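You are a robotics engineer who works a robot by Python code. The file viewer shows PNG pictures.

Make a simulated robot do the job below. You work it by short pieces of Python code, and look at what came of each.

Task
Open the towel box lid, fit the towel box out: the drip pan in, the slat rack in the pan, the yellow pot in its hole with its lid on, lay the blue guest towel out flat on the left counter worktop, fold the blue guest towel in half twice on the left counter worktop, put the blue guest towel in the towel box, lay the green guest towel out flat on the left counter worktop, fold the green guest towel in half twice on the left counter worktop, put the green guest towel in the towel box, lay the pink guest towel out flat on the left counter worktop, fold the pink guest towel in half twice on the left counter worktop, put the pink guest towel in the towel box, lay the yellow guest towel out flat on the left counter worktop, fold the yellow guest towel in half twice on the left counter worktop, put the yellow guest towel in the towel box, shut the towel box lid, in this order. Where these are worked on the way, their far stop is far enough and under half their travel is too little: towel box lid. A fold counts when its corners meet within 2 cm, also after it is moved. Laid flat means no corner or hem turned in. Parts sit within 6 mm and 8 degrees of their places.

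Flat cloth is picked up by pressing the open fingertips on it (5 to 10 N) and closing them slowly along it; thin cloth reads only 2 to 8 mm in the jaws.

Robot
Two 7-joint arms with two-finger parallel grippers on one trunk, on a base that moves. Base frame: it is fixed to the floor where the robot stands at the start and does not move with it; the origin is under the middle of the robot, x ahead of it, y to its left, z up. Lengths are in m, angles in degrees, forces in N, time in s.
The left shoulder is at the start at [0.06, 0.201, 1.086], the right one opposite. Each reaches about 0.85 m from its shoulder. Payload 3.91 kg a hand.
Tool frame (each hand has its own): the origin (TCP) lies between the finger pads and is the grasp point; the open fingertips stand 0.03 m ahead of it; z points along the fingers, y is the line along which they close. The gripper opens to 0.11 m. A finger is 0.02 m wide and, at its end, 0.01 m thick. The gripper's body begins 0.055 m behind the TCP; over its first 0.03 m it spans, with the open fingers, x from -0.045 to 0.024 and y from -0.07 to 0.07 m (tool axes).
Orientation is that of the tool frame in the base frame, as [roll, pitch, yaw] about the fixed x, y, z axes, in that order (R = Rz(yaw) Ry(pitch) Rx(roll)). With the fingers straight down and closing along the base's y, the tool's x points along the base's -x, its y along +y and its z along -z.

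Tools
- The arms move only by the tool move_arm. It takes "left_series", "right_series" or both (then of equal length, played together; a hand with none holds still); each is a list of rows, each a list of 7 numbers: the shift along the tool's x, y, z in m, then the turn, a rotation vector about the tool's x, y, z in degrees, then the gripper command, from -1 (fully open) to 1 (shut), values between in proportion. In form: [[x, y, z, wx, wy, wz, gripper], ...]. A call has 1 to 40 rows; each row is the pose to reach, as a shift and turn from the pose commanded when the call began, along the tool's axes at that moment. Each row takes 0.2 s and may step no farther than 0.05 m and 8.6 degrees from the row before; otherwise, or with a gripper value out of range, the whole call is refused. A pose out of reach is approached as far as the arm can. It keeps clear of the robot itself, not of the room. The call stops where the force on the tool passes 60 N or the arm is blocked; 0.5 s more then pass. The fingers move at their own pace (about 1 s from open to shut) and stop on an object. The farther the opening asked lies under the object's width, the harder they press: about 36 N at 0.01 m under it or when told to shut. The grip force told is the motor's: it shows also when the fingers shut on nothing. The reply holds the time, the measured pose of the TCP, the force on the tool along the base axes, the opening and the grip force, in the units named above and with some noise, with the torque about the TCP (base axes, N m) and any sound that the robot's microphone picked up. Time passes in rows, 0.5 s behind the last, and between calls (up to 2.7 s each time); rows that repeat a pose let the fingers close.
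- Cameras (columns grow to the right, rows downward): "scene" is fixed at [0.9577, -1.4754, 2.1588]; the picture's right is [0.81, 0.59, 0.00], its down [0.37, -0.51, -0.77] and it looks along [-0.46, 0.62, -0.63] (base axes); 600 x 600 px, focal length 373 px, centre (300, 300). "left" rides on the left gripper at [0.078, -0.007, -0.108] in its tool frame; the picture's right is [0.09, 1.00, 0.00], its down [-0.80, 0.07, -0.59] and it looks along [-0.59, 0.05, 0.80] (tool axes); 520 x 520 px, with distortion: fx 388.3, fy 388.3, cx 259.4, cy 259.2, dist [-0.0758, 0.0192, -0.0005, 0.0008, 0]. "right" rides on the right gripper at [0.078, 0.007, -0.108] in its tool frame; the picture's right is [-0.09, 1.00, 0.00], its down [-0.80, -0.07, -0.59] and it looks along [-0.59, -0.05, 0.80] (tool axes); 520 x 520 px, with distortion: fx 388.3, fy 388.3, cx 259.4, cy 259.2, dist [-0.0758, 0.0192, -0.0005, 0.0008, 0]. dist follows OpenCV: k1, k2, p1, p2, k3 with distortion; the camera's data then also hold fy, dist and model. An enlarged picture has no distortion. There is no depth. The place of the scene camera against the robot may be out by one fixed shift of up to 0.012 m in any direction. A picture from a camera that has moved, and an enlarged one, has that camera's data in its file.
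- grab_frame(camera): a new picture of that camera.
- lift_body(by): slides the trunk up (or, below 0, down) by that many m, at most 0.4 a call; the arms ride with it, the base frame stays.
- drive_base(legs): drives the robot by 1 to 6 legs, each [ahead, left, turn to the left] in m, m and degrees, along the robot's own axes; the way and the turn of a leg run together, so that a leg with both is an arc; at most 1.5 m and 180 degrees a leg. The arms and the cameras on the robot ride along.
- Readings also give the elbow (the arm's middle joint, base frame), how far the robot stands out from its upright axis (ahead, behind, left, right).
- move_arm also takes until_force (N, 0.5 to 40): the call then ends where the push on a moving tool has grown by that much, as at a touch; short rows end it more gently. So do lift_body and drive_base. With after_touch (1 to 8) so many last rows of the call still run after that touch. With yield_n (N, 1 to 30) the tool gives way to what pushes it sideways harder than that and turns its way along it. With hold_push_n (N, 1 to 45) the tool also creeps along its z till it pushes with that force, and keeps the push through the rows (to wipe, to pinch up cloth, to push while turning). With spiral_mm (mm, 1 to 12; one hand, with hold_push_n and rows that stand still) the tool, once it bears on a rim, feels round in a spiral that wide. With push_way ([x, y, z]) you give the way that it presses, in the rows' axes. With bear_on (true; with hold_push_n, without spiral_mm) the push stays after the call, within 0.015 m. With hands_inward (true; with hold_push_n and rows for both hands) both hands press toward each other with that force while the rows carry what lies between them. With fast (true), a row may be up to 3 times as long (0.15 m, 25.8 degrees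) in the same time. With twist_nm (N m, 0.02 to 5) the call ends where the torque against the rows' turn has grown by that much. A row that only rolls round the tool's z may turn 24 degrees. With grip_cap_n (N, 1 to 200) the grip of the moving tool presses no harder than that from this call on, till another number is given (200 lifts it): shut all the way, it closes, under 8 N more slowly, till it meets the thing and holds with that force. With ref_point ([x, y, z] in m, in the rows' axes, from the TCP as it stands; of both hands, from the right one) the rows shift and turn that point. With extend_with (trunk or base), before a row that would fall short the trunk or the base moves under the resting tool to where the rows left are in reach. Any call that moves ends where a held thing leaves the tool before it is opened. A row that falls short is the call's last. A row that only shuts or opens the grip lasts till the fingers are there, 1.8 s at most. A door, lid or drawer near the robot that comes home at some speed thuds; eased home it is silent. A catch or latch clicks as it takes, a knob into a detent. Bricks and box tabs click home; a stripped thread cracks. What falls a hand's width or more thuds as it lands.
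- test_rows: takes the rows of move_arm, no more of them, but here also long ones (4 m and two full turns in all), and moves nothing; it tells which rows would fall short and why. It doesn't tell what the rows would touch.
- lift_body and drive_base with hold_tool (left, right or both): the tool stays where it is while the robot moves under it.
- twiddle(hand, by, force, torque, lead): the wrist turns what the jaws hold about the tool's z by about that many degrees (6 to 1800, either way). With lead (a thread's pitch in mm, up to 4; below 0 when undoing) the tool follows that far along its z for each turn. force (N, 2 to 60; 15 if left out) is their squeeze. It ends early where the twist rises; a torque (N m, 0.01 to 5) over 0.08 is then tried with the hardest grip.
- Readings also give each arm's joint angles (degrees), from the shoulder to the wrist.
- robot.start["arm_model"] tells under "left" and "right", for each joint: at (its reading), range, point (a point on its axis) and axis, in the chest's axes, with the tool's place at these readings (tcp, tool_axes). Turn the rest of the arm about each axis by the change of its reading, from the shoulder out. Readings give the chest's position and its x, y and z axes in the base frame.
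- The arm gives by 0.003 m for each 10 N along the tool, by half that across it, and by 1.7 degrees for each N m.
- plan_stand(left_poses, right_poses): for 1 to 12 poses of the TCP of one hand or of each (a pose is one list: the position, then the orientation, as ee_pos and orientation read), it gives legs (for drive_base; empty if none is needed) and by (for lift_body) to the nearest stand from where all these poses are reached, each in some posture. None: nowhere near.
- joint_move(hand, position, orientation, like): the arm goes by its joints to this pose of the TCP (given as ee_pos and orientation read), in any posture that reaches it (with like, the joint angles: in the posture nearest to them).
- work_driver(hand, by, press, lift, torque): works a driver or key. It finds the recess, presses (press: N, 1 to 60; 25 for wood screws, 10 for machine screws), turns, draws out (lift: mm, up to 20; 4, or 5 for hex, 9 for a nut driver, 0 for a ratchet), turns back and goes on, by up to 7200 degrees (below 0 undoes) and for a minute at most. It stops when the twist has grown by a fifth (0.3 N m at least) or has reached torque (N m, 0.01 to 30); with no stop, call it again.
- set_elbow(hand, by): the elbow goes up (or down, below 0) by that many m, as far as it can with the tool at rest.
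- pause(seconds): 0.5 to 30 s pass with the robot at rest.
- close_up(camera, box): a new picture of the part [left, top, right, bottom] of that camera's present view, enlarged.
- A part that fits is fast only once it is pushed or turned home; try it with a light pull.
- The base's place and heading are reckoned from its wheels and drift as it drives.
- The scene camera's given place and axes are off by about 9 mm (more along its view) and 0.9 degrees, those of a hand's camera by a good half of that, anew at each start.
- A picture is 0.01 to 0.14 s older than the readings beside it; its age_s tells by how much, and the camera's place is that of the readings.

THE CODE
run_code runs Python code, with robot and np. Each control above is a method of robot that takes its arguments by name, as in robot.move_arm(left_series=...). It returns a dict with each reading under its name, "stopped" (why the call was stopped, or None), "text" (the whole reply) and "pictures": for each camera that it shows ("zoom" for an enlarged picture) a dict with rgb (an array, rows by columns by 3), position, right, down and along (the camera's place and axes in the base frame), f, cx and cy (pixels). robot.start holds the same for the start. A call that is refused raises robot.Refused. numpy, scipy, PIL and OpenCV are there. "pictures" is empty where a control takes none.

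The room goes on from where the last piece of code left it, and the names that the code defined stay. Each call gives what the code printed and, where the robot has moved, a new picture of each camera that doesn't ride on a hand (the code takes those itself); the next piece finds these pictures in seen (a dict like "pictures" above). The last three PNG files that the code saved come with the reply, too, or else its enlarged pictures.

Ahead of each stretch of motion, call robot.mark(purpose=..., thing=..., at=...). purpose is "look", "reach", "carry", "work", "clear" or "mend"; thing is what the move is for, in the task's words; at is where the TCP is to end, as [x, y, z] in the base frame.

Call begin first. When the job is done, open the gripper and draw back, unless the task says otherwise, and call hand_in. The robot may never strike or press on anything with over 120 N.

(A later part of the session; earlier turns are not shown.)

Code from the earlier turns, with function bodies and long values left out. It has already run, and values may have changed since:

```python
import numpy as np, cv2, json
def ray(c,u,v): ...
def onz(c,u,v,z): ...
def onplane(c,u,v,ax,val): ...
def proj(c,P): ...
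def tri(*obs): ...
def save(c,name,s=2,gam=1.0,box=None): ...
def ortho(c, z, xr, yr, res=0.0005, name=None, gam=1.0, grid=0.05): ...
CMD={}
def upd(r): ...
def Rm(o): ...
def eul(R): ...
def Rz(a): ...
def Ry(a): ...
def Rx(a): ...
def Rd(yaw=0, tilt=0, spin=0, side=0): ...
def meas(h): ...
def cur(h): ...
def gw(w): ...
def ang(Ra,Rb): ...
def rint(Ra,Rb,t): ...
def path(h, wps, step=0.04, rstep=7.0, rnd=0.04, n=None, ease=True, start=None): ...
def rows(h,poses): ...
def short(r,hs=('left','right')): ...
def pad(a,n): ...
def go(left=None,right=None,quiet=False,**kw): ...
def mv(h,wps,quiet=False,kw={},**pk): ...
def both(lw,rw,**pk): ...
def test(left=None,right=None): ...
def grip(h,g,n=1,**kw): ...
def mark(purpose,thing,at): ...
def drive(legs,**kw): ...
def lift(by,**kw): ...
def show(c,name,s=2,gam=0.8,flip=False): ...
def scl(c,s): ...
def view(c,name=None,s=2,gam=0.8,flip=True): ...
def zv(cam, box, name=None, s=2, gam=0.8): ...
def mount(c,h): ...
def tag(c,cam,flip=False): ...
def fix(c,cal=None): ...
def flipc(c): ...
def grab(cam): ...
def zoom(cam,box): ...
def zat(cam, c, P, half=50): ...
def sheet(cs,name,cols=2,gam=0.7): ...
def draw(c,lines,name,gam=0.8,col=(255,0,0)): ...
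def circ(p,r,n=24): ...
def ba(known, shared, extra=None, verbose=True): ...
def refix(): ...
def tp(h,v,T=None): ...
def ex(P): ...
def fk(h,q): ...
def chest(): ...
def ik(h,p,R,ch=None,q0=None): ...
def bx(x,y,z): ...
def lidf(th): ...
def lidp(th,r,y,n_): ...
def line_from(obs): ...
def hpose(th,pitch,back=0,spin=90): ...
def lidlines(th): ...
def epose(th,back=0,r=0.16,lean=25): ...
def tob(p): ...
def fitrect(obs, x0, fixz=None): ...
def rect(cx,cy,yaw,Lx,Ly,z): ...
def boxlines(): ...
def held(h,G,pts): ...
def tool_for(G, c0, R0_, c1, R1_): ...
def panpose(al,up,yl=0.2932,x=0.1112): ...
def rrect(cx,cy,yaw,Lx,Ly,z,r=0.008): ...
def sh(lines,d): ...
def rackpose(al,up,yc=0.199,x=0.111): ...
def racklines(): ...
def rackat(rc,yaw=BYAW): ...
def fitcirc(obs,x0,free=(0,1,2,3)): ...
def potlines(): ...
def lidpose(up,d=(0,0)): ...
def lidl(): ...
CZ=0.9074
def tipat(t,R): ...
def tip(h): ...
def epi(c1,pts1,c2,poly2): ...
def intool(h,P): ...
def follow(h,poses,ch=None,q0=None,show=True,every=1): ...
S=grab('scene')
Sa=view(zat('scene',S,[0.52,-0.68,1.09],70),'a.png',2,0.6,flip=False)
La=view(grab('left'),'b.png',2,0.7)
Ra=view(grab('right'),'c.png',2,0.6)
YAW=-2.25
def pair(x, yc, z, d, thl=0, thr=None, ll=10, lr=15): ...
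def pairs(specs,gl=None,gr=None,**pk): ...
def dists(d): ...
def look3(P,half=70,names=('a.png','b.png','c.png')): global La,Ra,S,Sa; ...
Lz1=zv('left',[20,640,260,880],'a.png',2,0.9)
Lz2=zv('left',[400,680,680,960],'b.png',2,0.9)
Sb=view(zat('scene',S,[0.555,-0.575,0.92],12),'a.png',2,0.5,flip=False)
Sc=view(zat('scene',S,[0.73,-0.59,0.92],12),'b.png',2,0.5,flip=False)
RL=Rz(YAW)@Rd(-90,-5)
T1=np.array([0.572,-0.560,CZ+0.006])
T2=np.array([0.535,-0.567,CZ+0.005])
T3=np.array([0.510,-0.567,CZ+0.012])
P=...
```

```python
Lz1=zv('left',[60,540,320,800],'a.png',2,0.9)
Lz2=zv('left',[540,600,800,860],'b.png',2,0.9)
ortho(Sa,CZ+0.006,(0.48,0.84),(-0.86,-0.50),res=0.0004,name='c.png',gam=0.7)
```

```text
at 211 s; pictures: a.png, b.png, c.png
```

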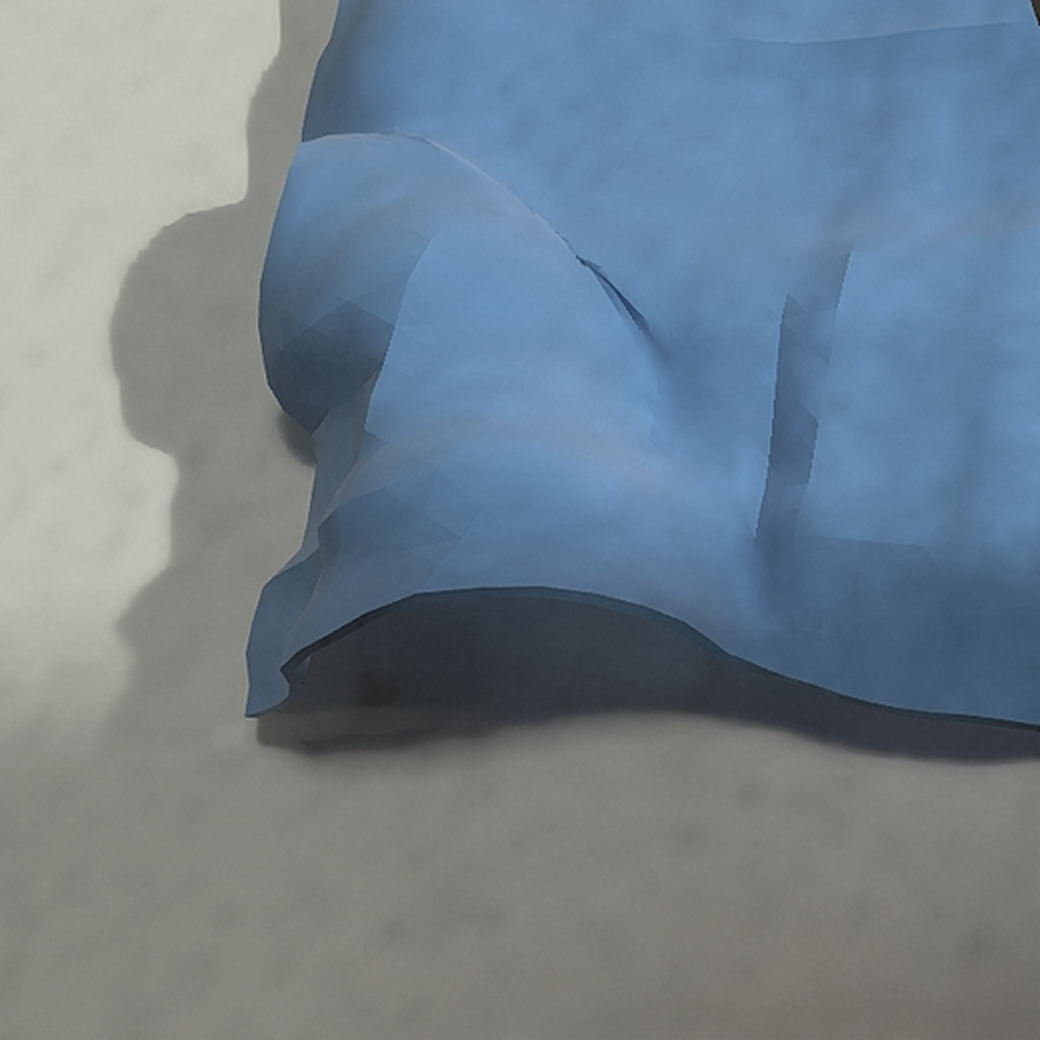

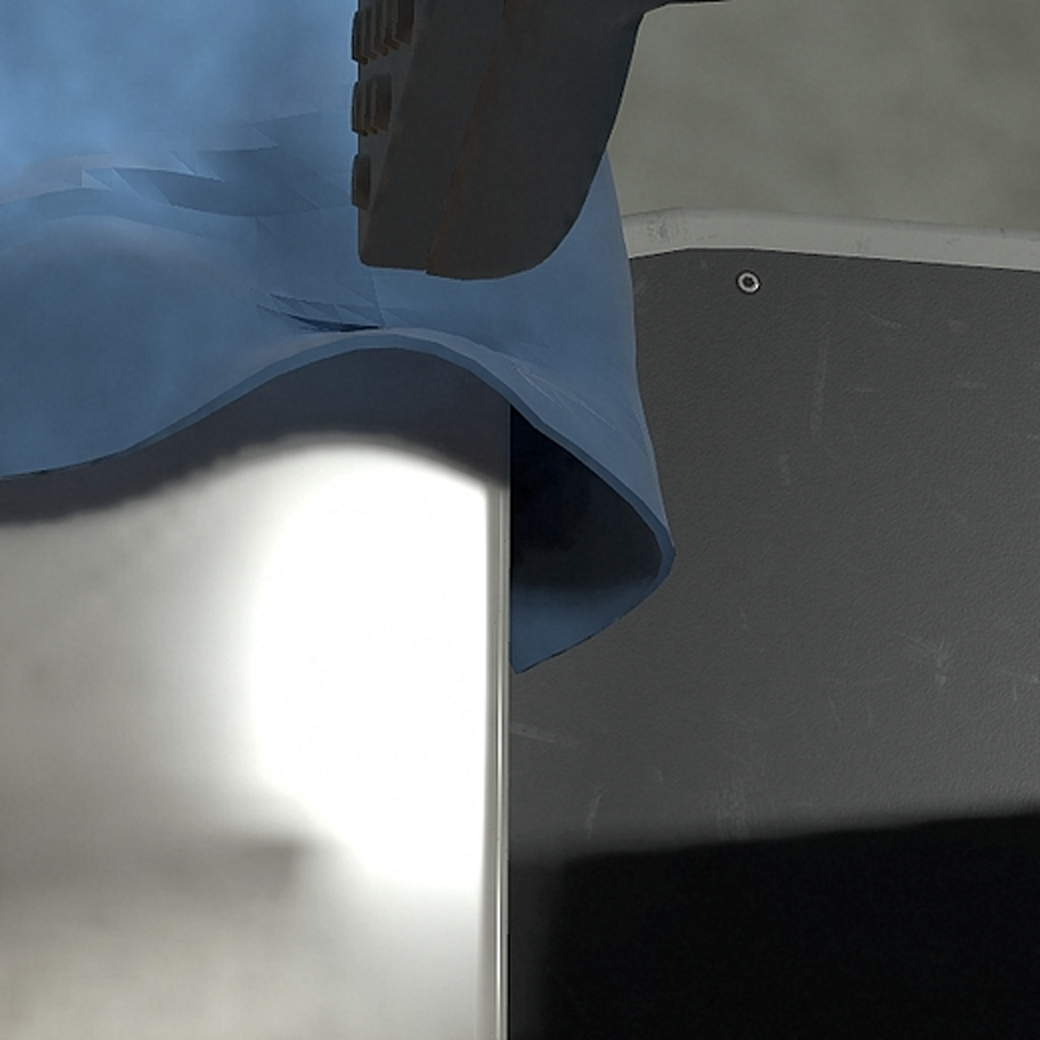

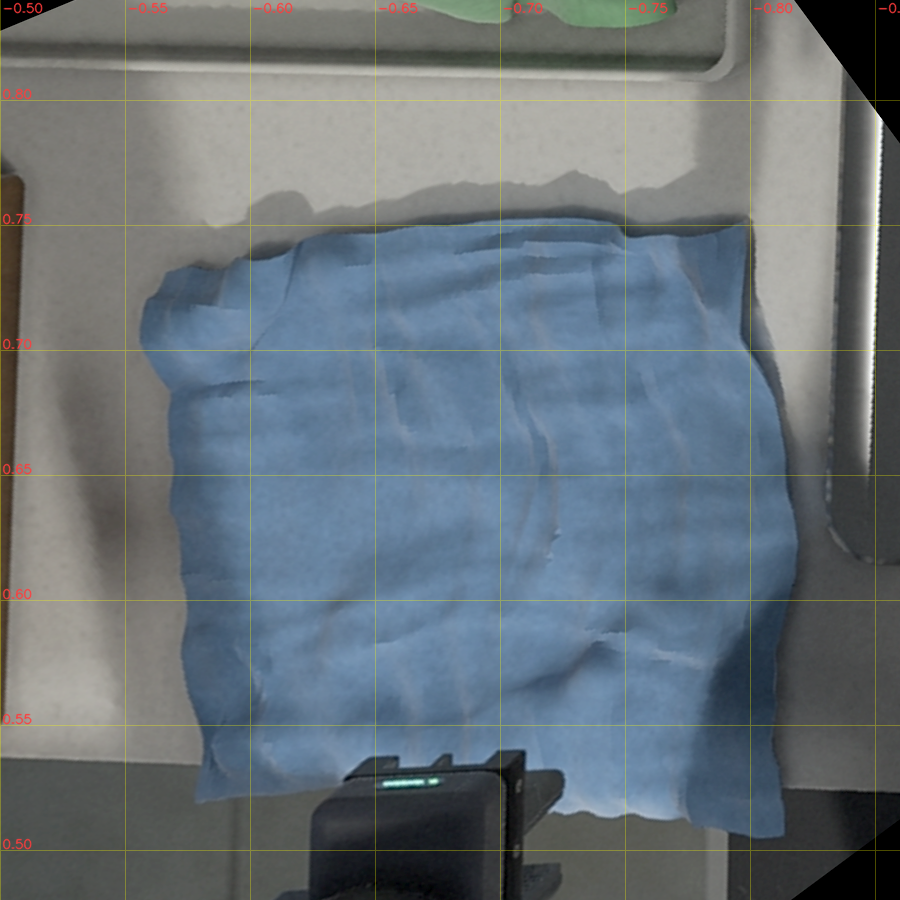

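```python
RL=Rd(-62,0); RR=Rd(80,0)
TL=np.array([0.708,-0.587,CZ+0.005]); TR=np.array([0.722,-0.785,CZ+0.005])
mark('reach','blue guest towel',tipat(TL,RL))
D=both([(tipat(TL+[0.018,0,0.055],RL),RL,1.0),(tipat(TL+[0.012,0,0.025],RL),RL,1.0),(tipat(TL,RL),RL,1.0)],[(tipat(TR+[0,0,0.055],RR),RR,1.0),(tipat(TR+[0,0,0.025],RR),RR,1.0),(tipat(TR,RR),RR,1.0)],step=0.025,rnd=0.03)
print(len(D['left'])); test(**D)
go(**D)
look3([0.70,-0.66,0.93],50)
```

```text
12
every row is in reach
t=213.7 stop=None
 l p=[0.7074, -0.5861, 0.9418] o=[179.9, -0.4, 118.3] F=[0.6, 0.0, 1.8] M=[0.02, -0.01, 0.0] w=0.0000 gf=28.1 q=[-37.7, 46.5, -25.1, 94.9, -1.8, 48.4, -39.6]
 r p=[0.7209, -0.7844, 0.9411] o=[-179.8, -0.1, -100.3] F=[0.8, -0.4, 6.0] M=[-0.06, 0.05, 0.0] w=0.0000 gf=24.7 q=[-43.8, 52.1, -50.0, 94.6, 22.4, 50.5, -89.9]
  >> left joints allow a turn about the tool's z of: [170.0, -150.0] | right joints allow a turn about the tool's z of: [290.0, -130.0]
at 214 s; pictures: scene, a.png, b.png, c.png
```

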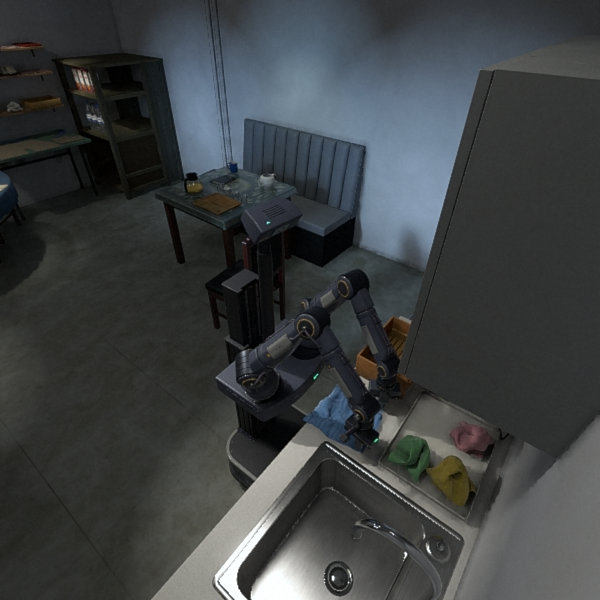

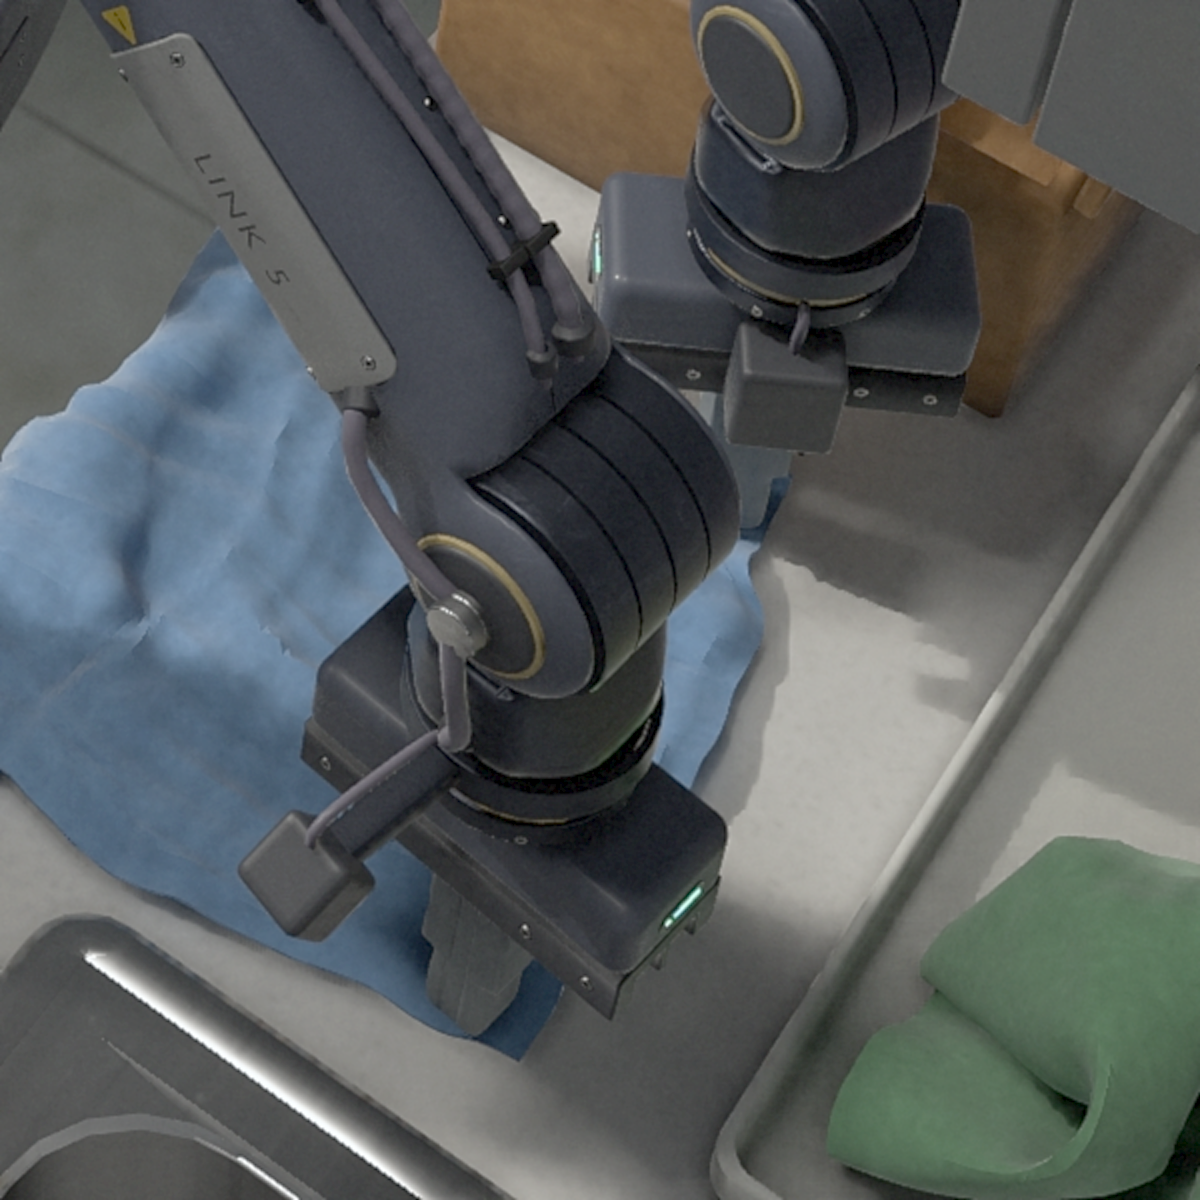

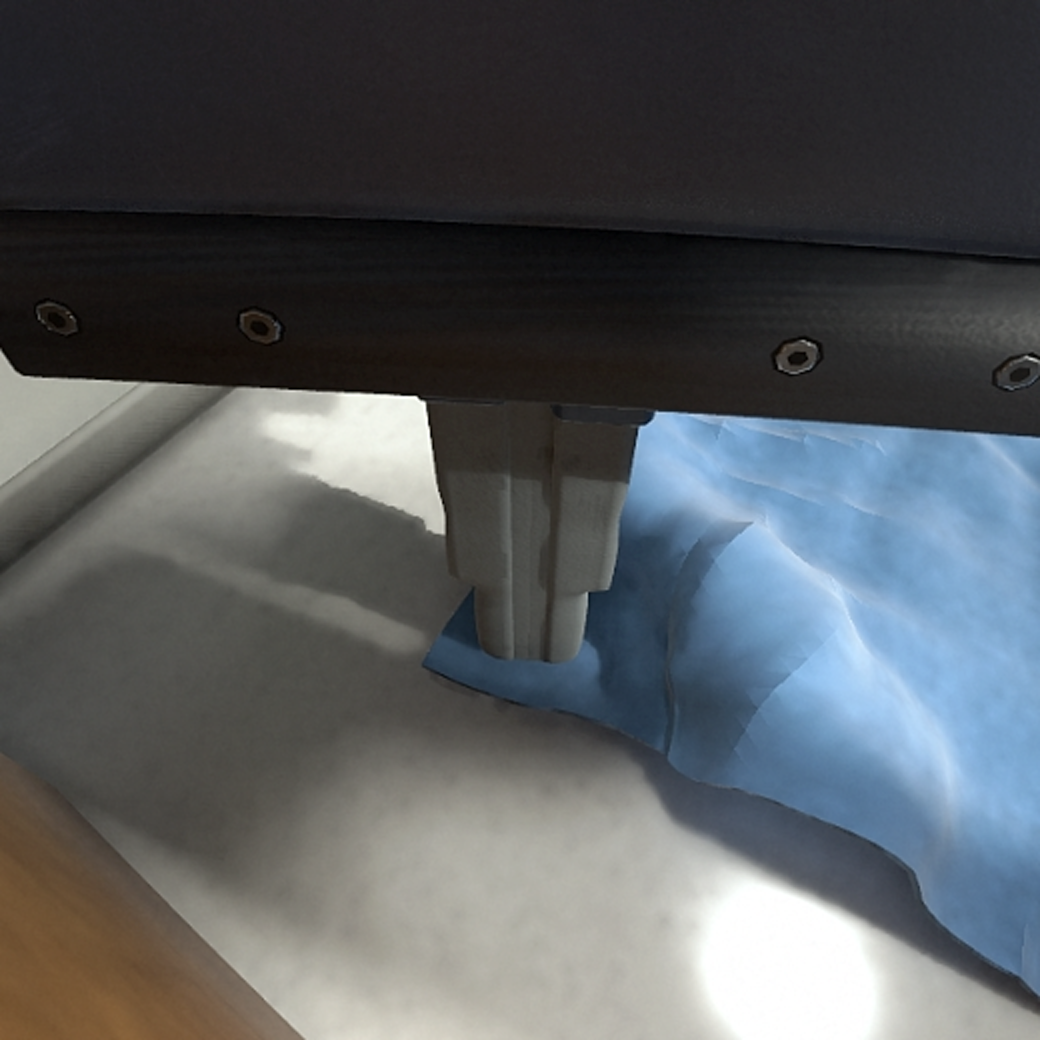

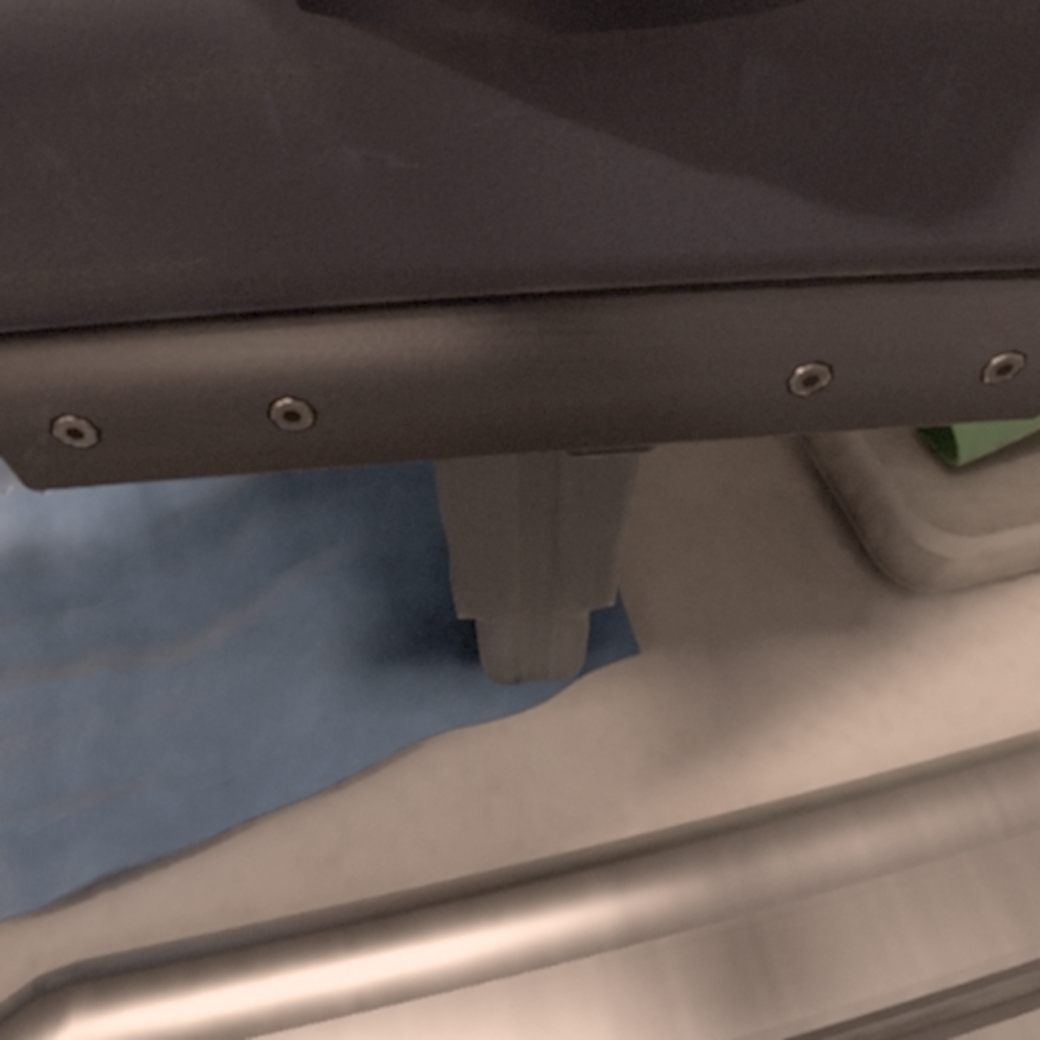

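```python
c1=onz(La,423,666,CZ+0.004); c2=onz(Ra,639,652,CZ+0.004); print(c1,c2)
dl=np.array([0.796-c1[0],0.004,0]); dr=np.array([0.789-c2[0],-0.001,0]); print(dl,dr)
pl,RL=cur('left'); pr,RR=cur('right')
mark('work','blue guest towel',pl+dl)
D=both([(pl+dl,RL)],[(pr+dr,RR)],step=0.009)
go(left=[(pl,RL,1.0)]+D['left'],right=[(pr,RR,1.0)]+D['right'],hold_push_n=3)
look3([0.68,-0.66,0.93],60)
```

```text
[ 0.7196 -0.5654  0.9114] [ 0.7422 -0.793   0.9114]
[0.0764 0.004  0.    ] [ 0.0468 -0.001   0.    ]
t=216.3 stop=None
 l p=[0.7837, -0.582, 0.9418] o=[-179.9, -0.5, 118.3] F=[-1.0, -0.1, 2.4] M=[0.02, -0.01, -0.01] w=0.0000 gf=28.4 q=[-30.2, 54.3, -23.1, 76.6, -1.3, 57.2, -43.7]
 r p=[0.7679, -0.7858, 0.9411] o=[-179.9, -0.1, -100.3] F=[-0.7, 0.5, 2.9] M=[-0.04, 0.01, 0.0] w=0.0000 gf=25.1 q=[-38.2, 56.5, -47.9, 83.0, 22.1, 56.1, -88.8]
  >> left joints allow a turn about the tool's z of: [150.0, -250.0] | right joints allow a turn about the tool's z of: [290.0, -130.0]
at 216 s; pictures: scene, a.png, b.png, c.png
```

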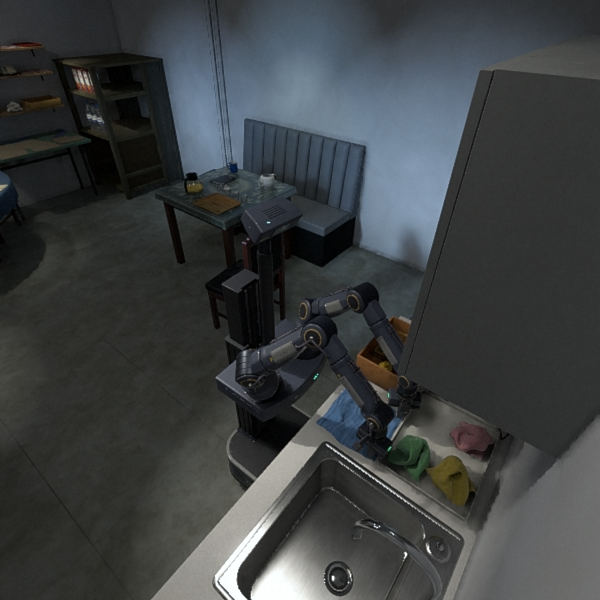

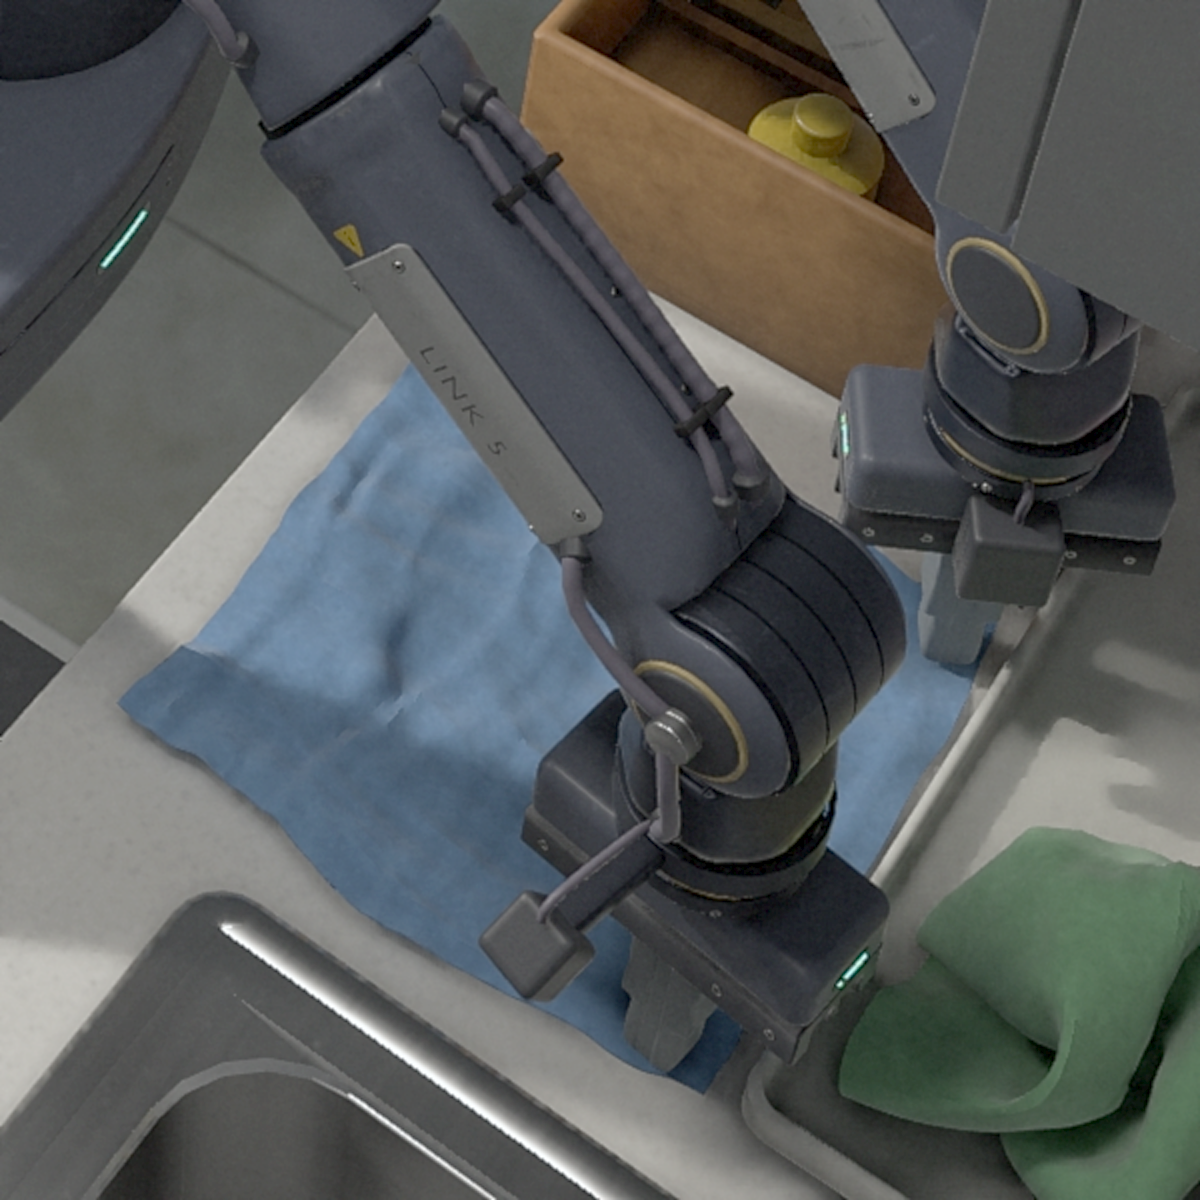

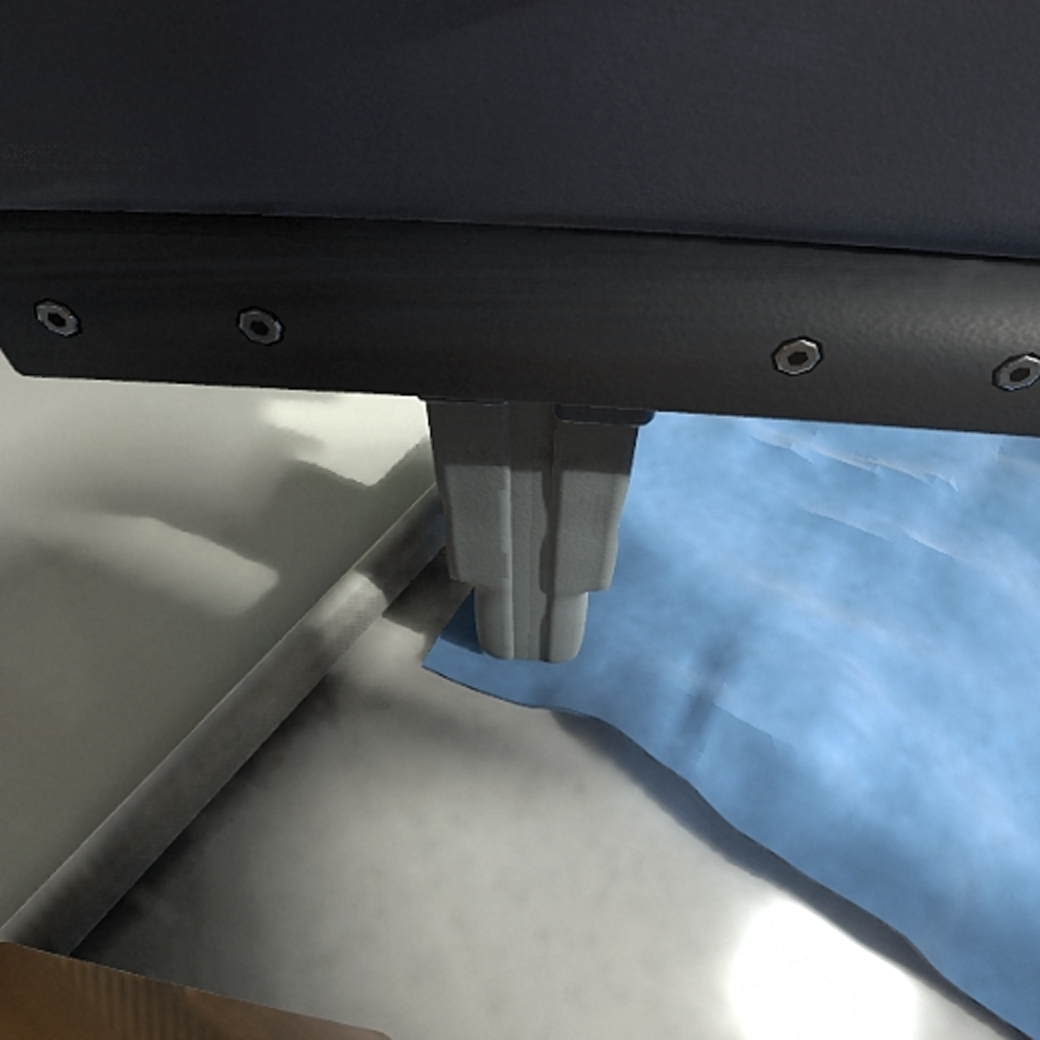

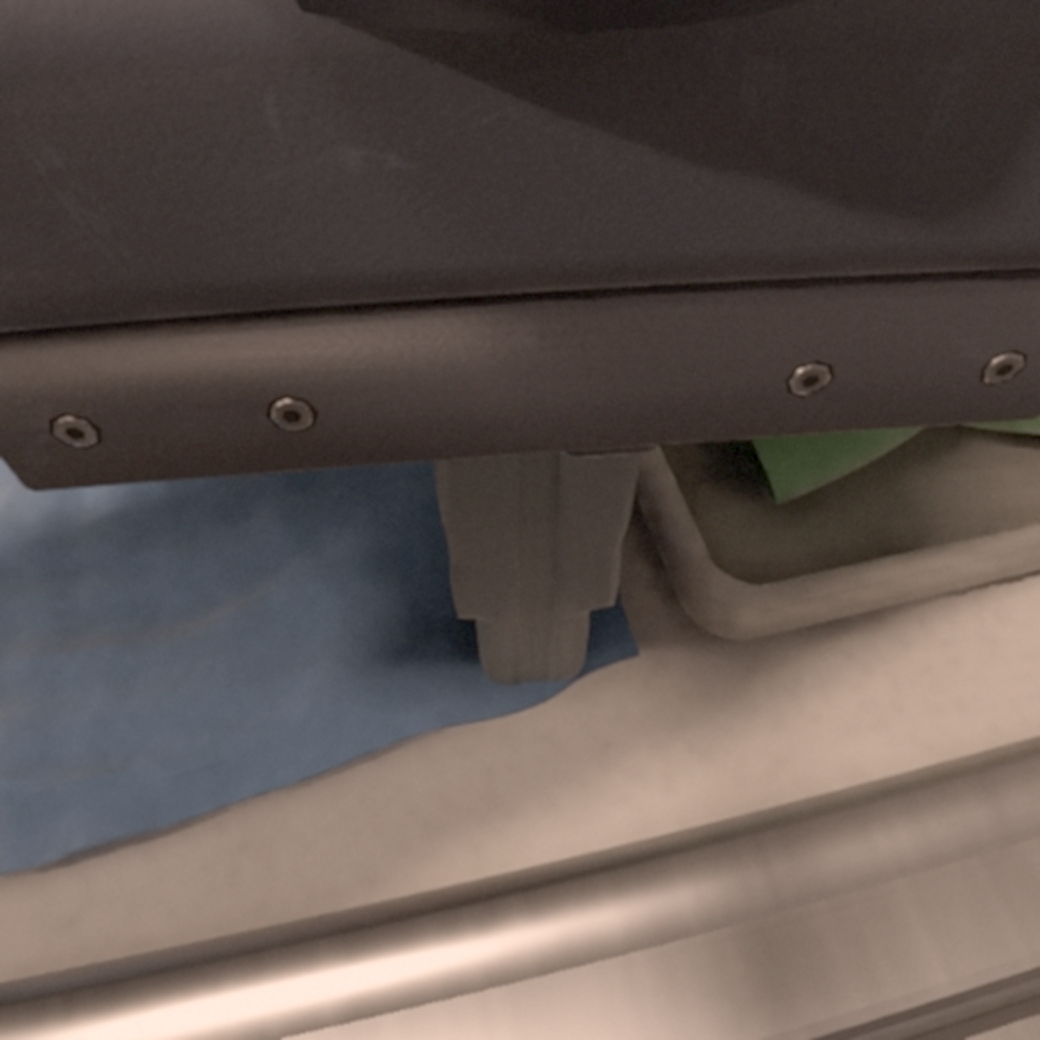

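```python
pl,RL=meas('left'); pr,RR=meas('right'); CMD.clear()
a,b=pair(0.555,-0.68,CZ+0.15,0.22,0,0,0,0)
mark('clear','blue guest towel',a[0])
g=gw(0.04)
D=both([(pl+[-0.004,-0.002,0.04],RL,1.0),(pl+[-0.06,0,0.09],RL,g),a+(g,)],[(pr+[-0.004,0,0.04],RR,1.0),(pr+[-0.06,0,0.09],RR,g),b+(g,)],step=0.035,rnd=0.03)
go(**D)
look3([0.66,-0.68,0.93],60)
```

```text
t=218.7 stop=None
 l p=[0.5593, -0.5695, 1.0854] o=[179.8, 0.0, 87.5] F=[0.1, -0.2, -0.5] M=[0.03, 0.0, 0.0] w=0.0400 gf=0.1 q=[-51.0, 12.5, -17.4, 113.5, -14.2, 66.4, -49.8]
 r p=[0.5511, -0.7907, 1.0874] o=[-180.0, -0.1, -92.2] F=[0.3, 0.2, 0.1] M=[-0.03, 0.04, 0.0] w=0.0400 gf=0.0 q=[-92.9, 12.8, -75.9, 117.1, -7.6, 65.8, -69.6]
  >> left joints allow a turn about the tool's z of: [120.0, -260.0] | right joints allow a turn about the tool's z of: [320.0, -110.0]
at 219 s; pictures: scene, a.png, b.png, c.png
```

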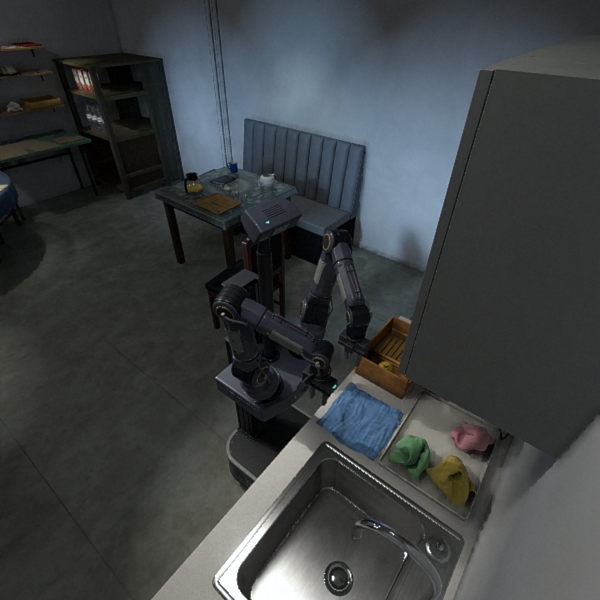

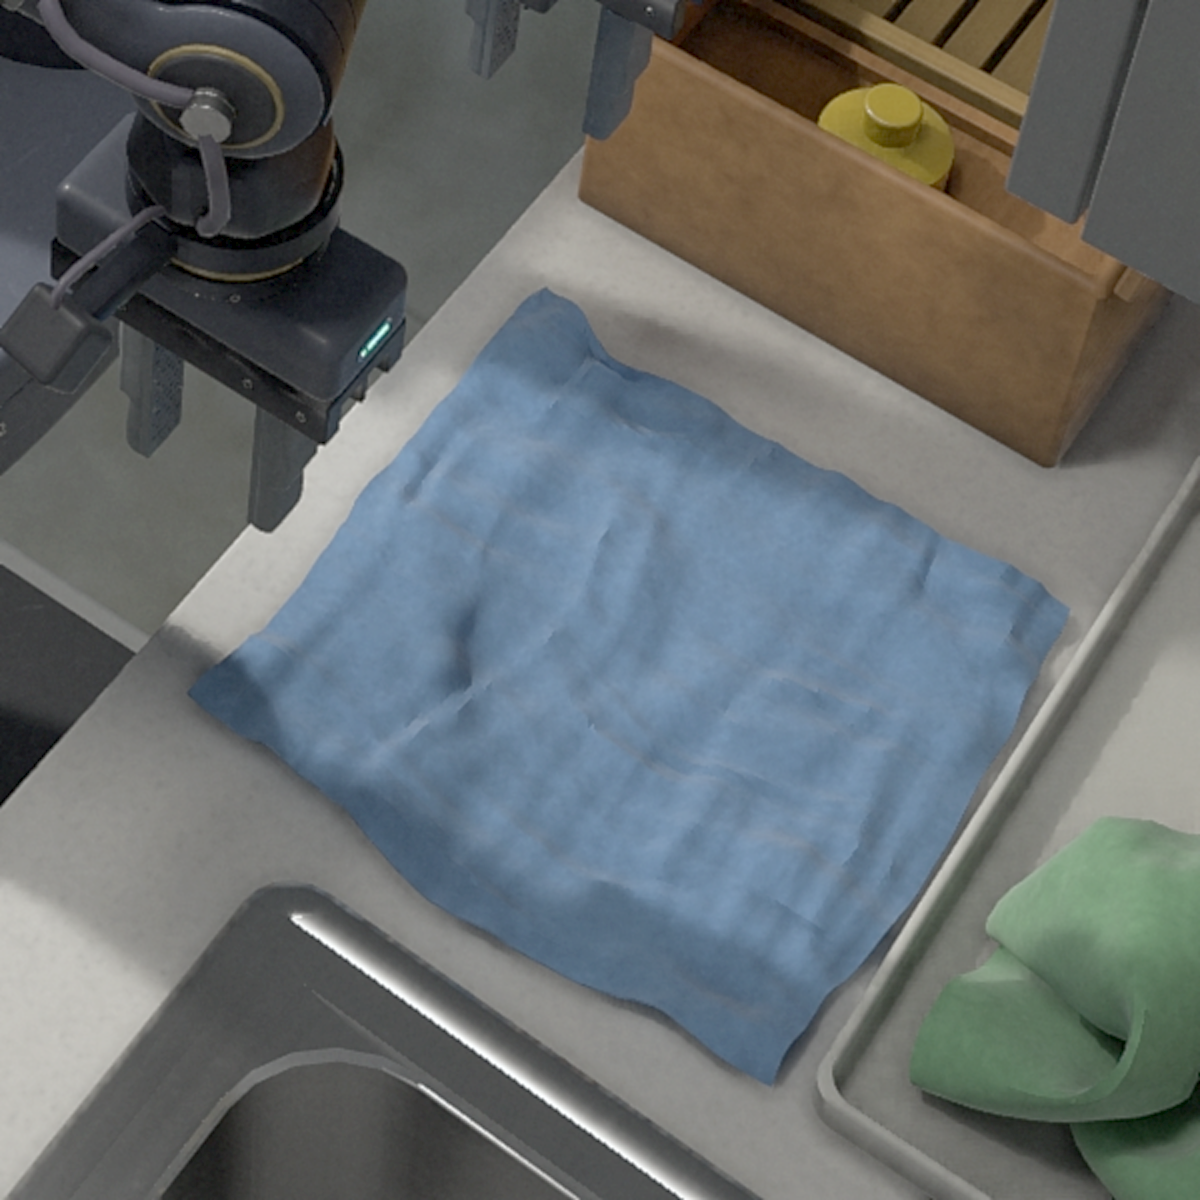

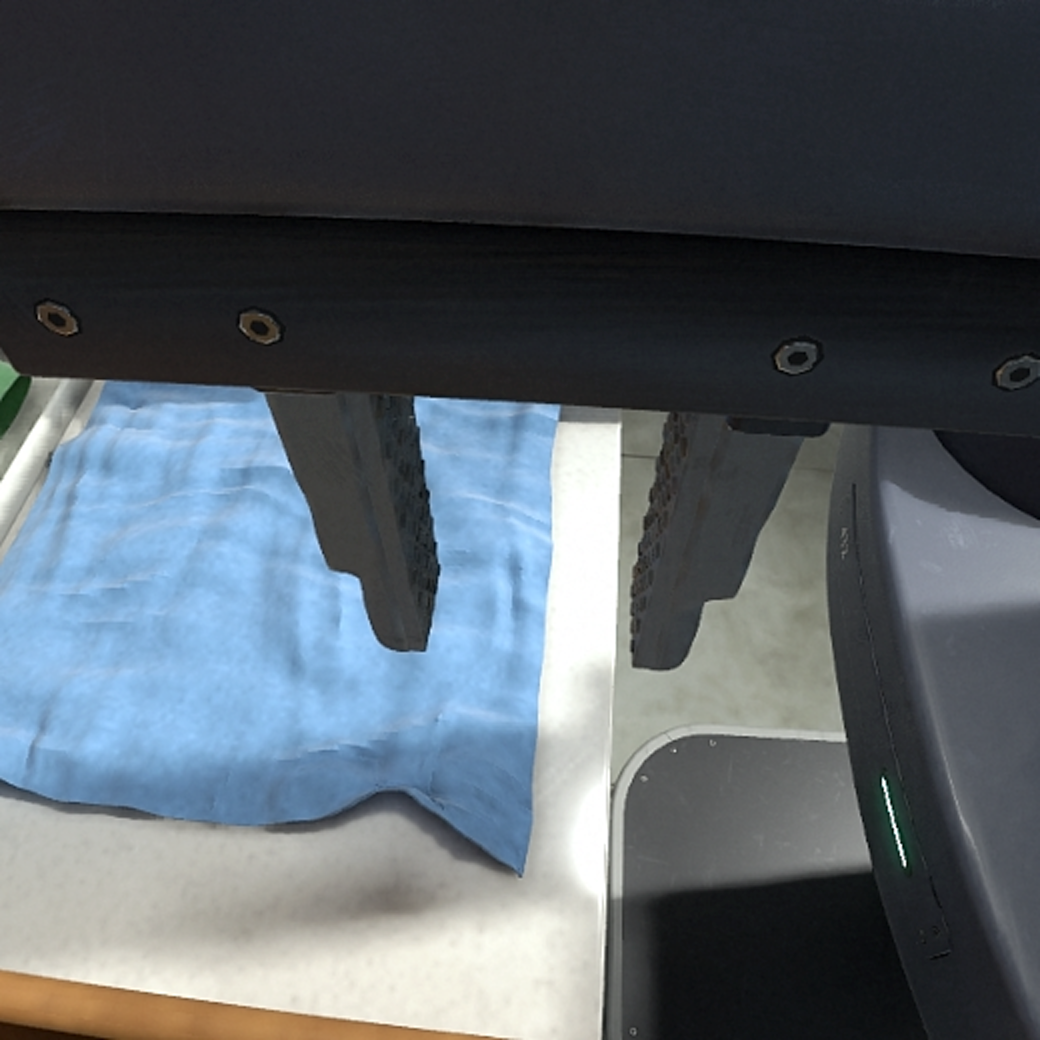

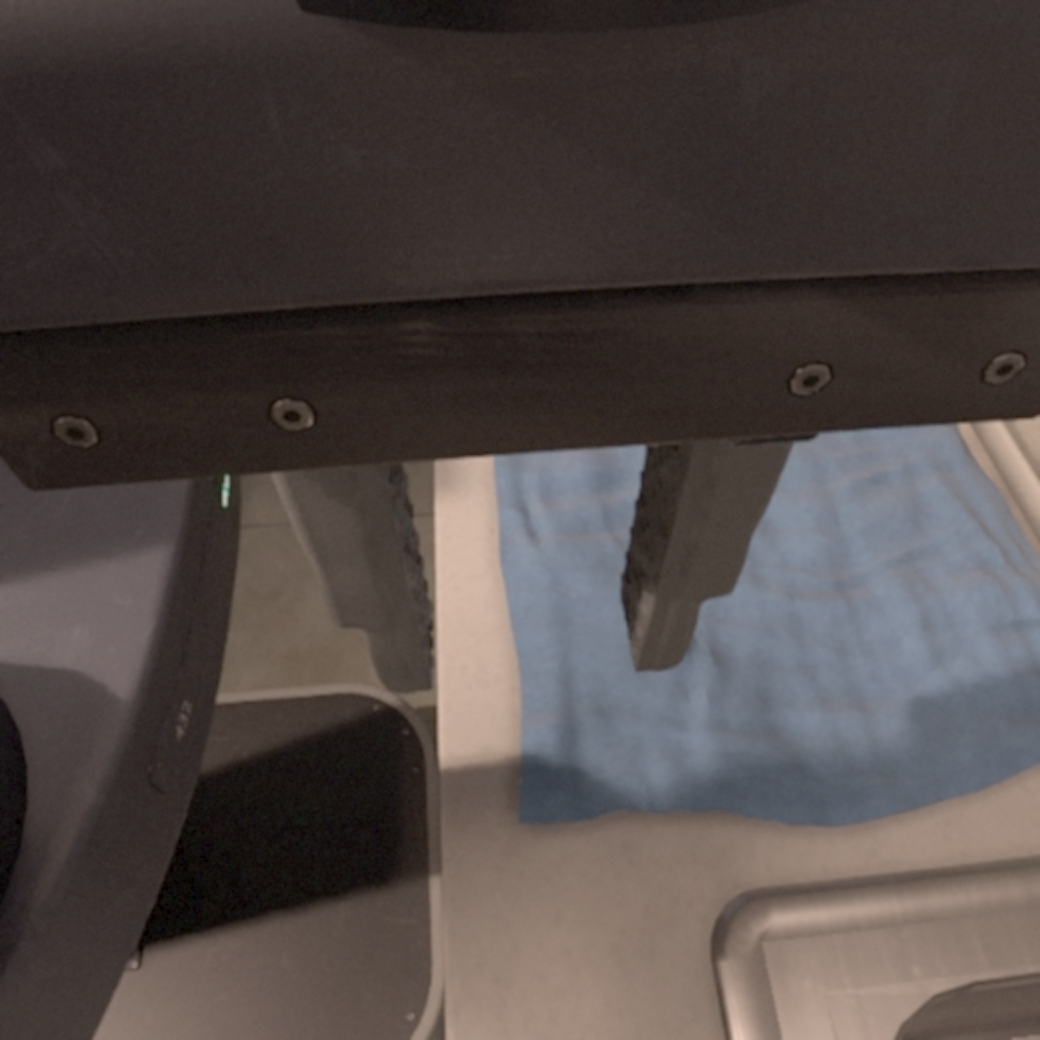

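```python
ortho(Sa,CZ+0.005,(0.50,0.84),(-0.86,-0.50),res=0.0004,name='a.png',gam=0.7)
z=CZ+0.004
print('C4',onz(La,521,877,z),onz(Sa,546,288,z),tri((La,521,877),(Sa,546,288)))
print('C3',onz(Ra,520,823,z),onz(Sa,188,693,z))
print('C1',onz(Sa,1070,608,z),'C2',onz(Sa,773,1085,z))
Lz2=zv('left',[300,680,580,960],'b.png',2,0.9)
```

```text
C4 [ 0.5607 -0.5483  0.9114] [ 0.5635 -0.5487  0.9114] (array([ 0.5619, -0.5481,  0.9102]), [0.0012, 0.0012])
C3 [ 0.5492 -0.7882  0.9114] [ 0.5506 -0.7927  0.9114]
C1 [ 0.8016 -0.5615  0.9114] C2 [ 0.7978 -0.7983  0.9114]
at 219 s; pictures: a.png, b.png
```

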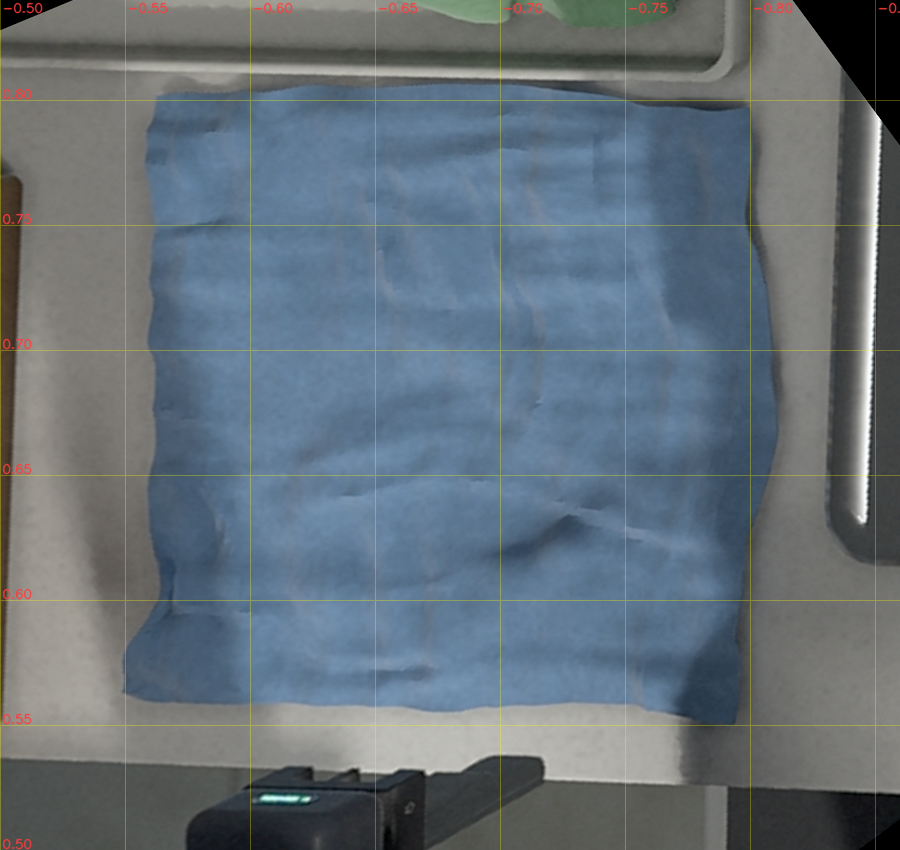

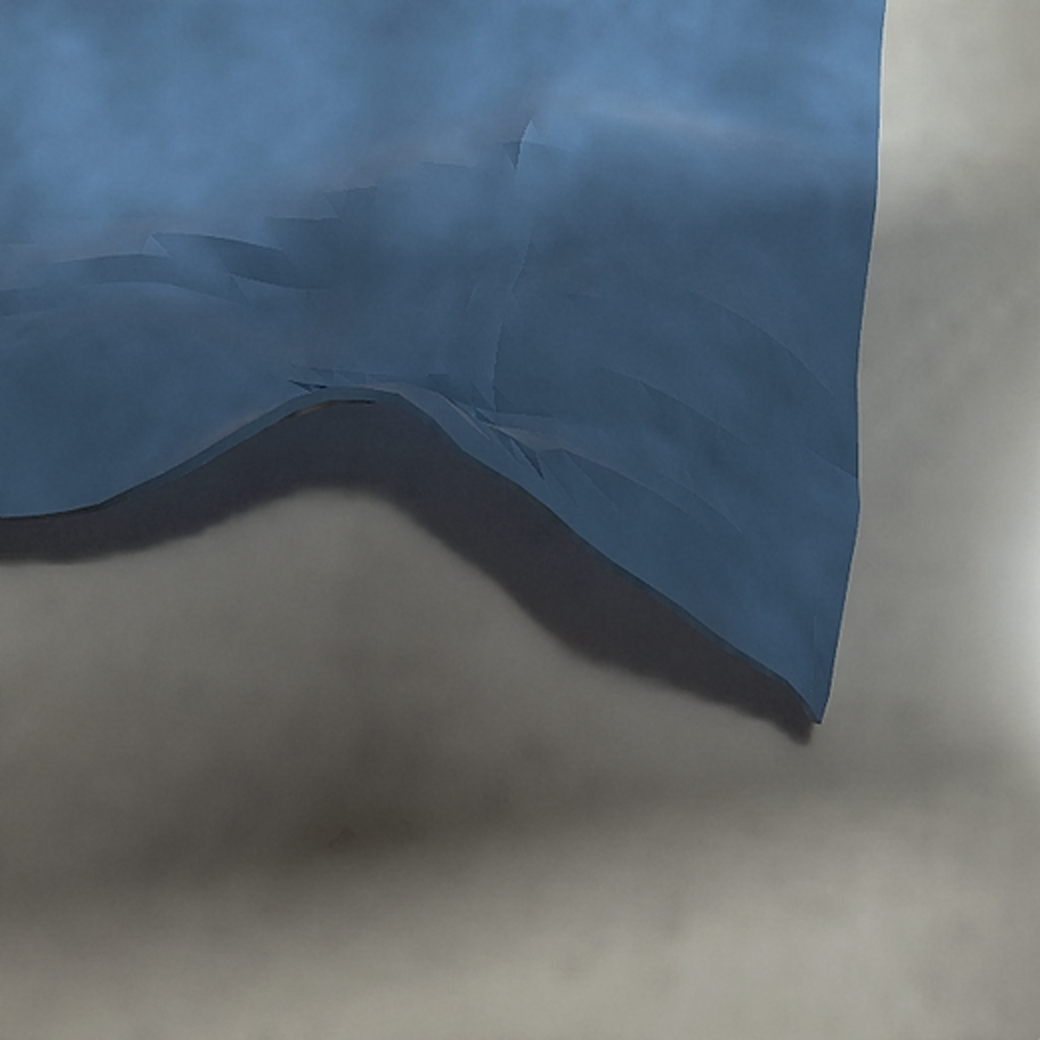

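```python
Sb=view(zat('scene',S,[0.59,-0.575,0.92],12),'a.png',2,0.5,flip=False)
```

```text
at 219 s; pictures: a.png
```

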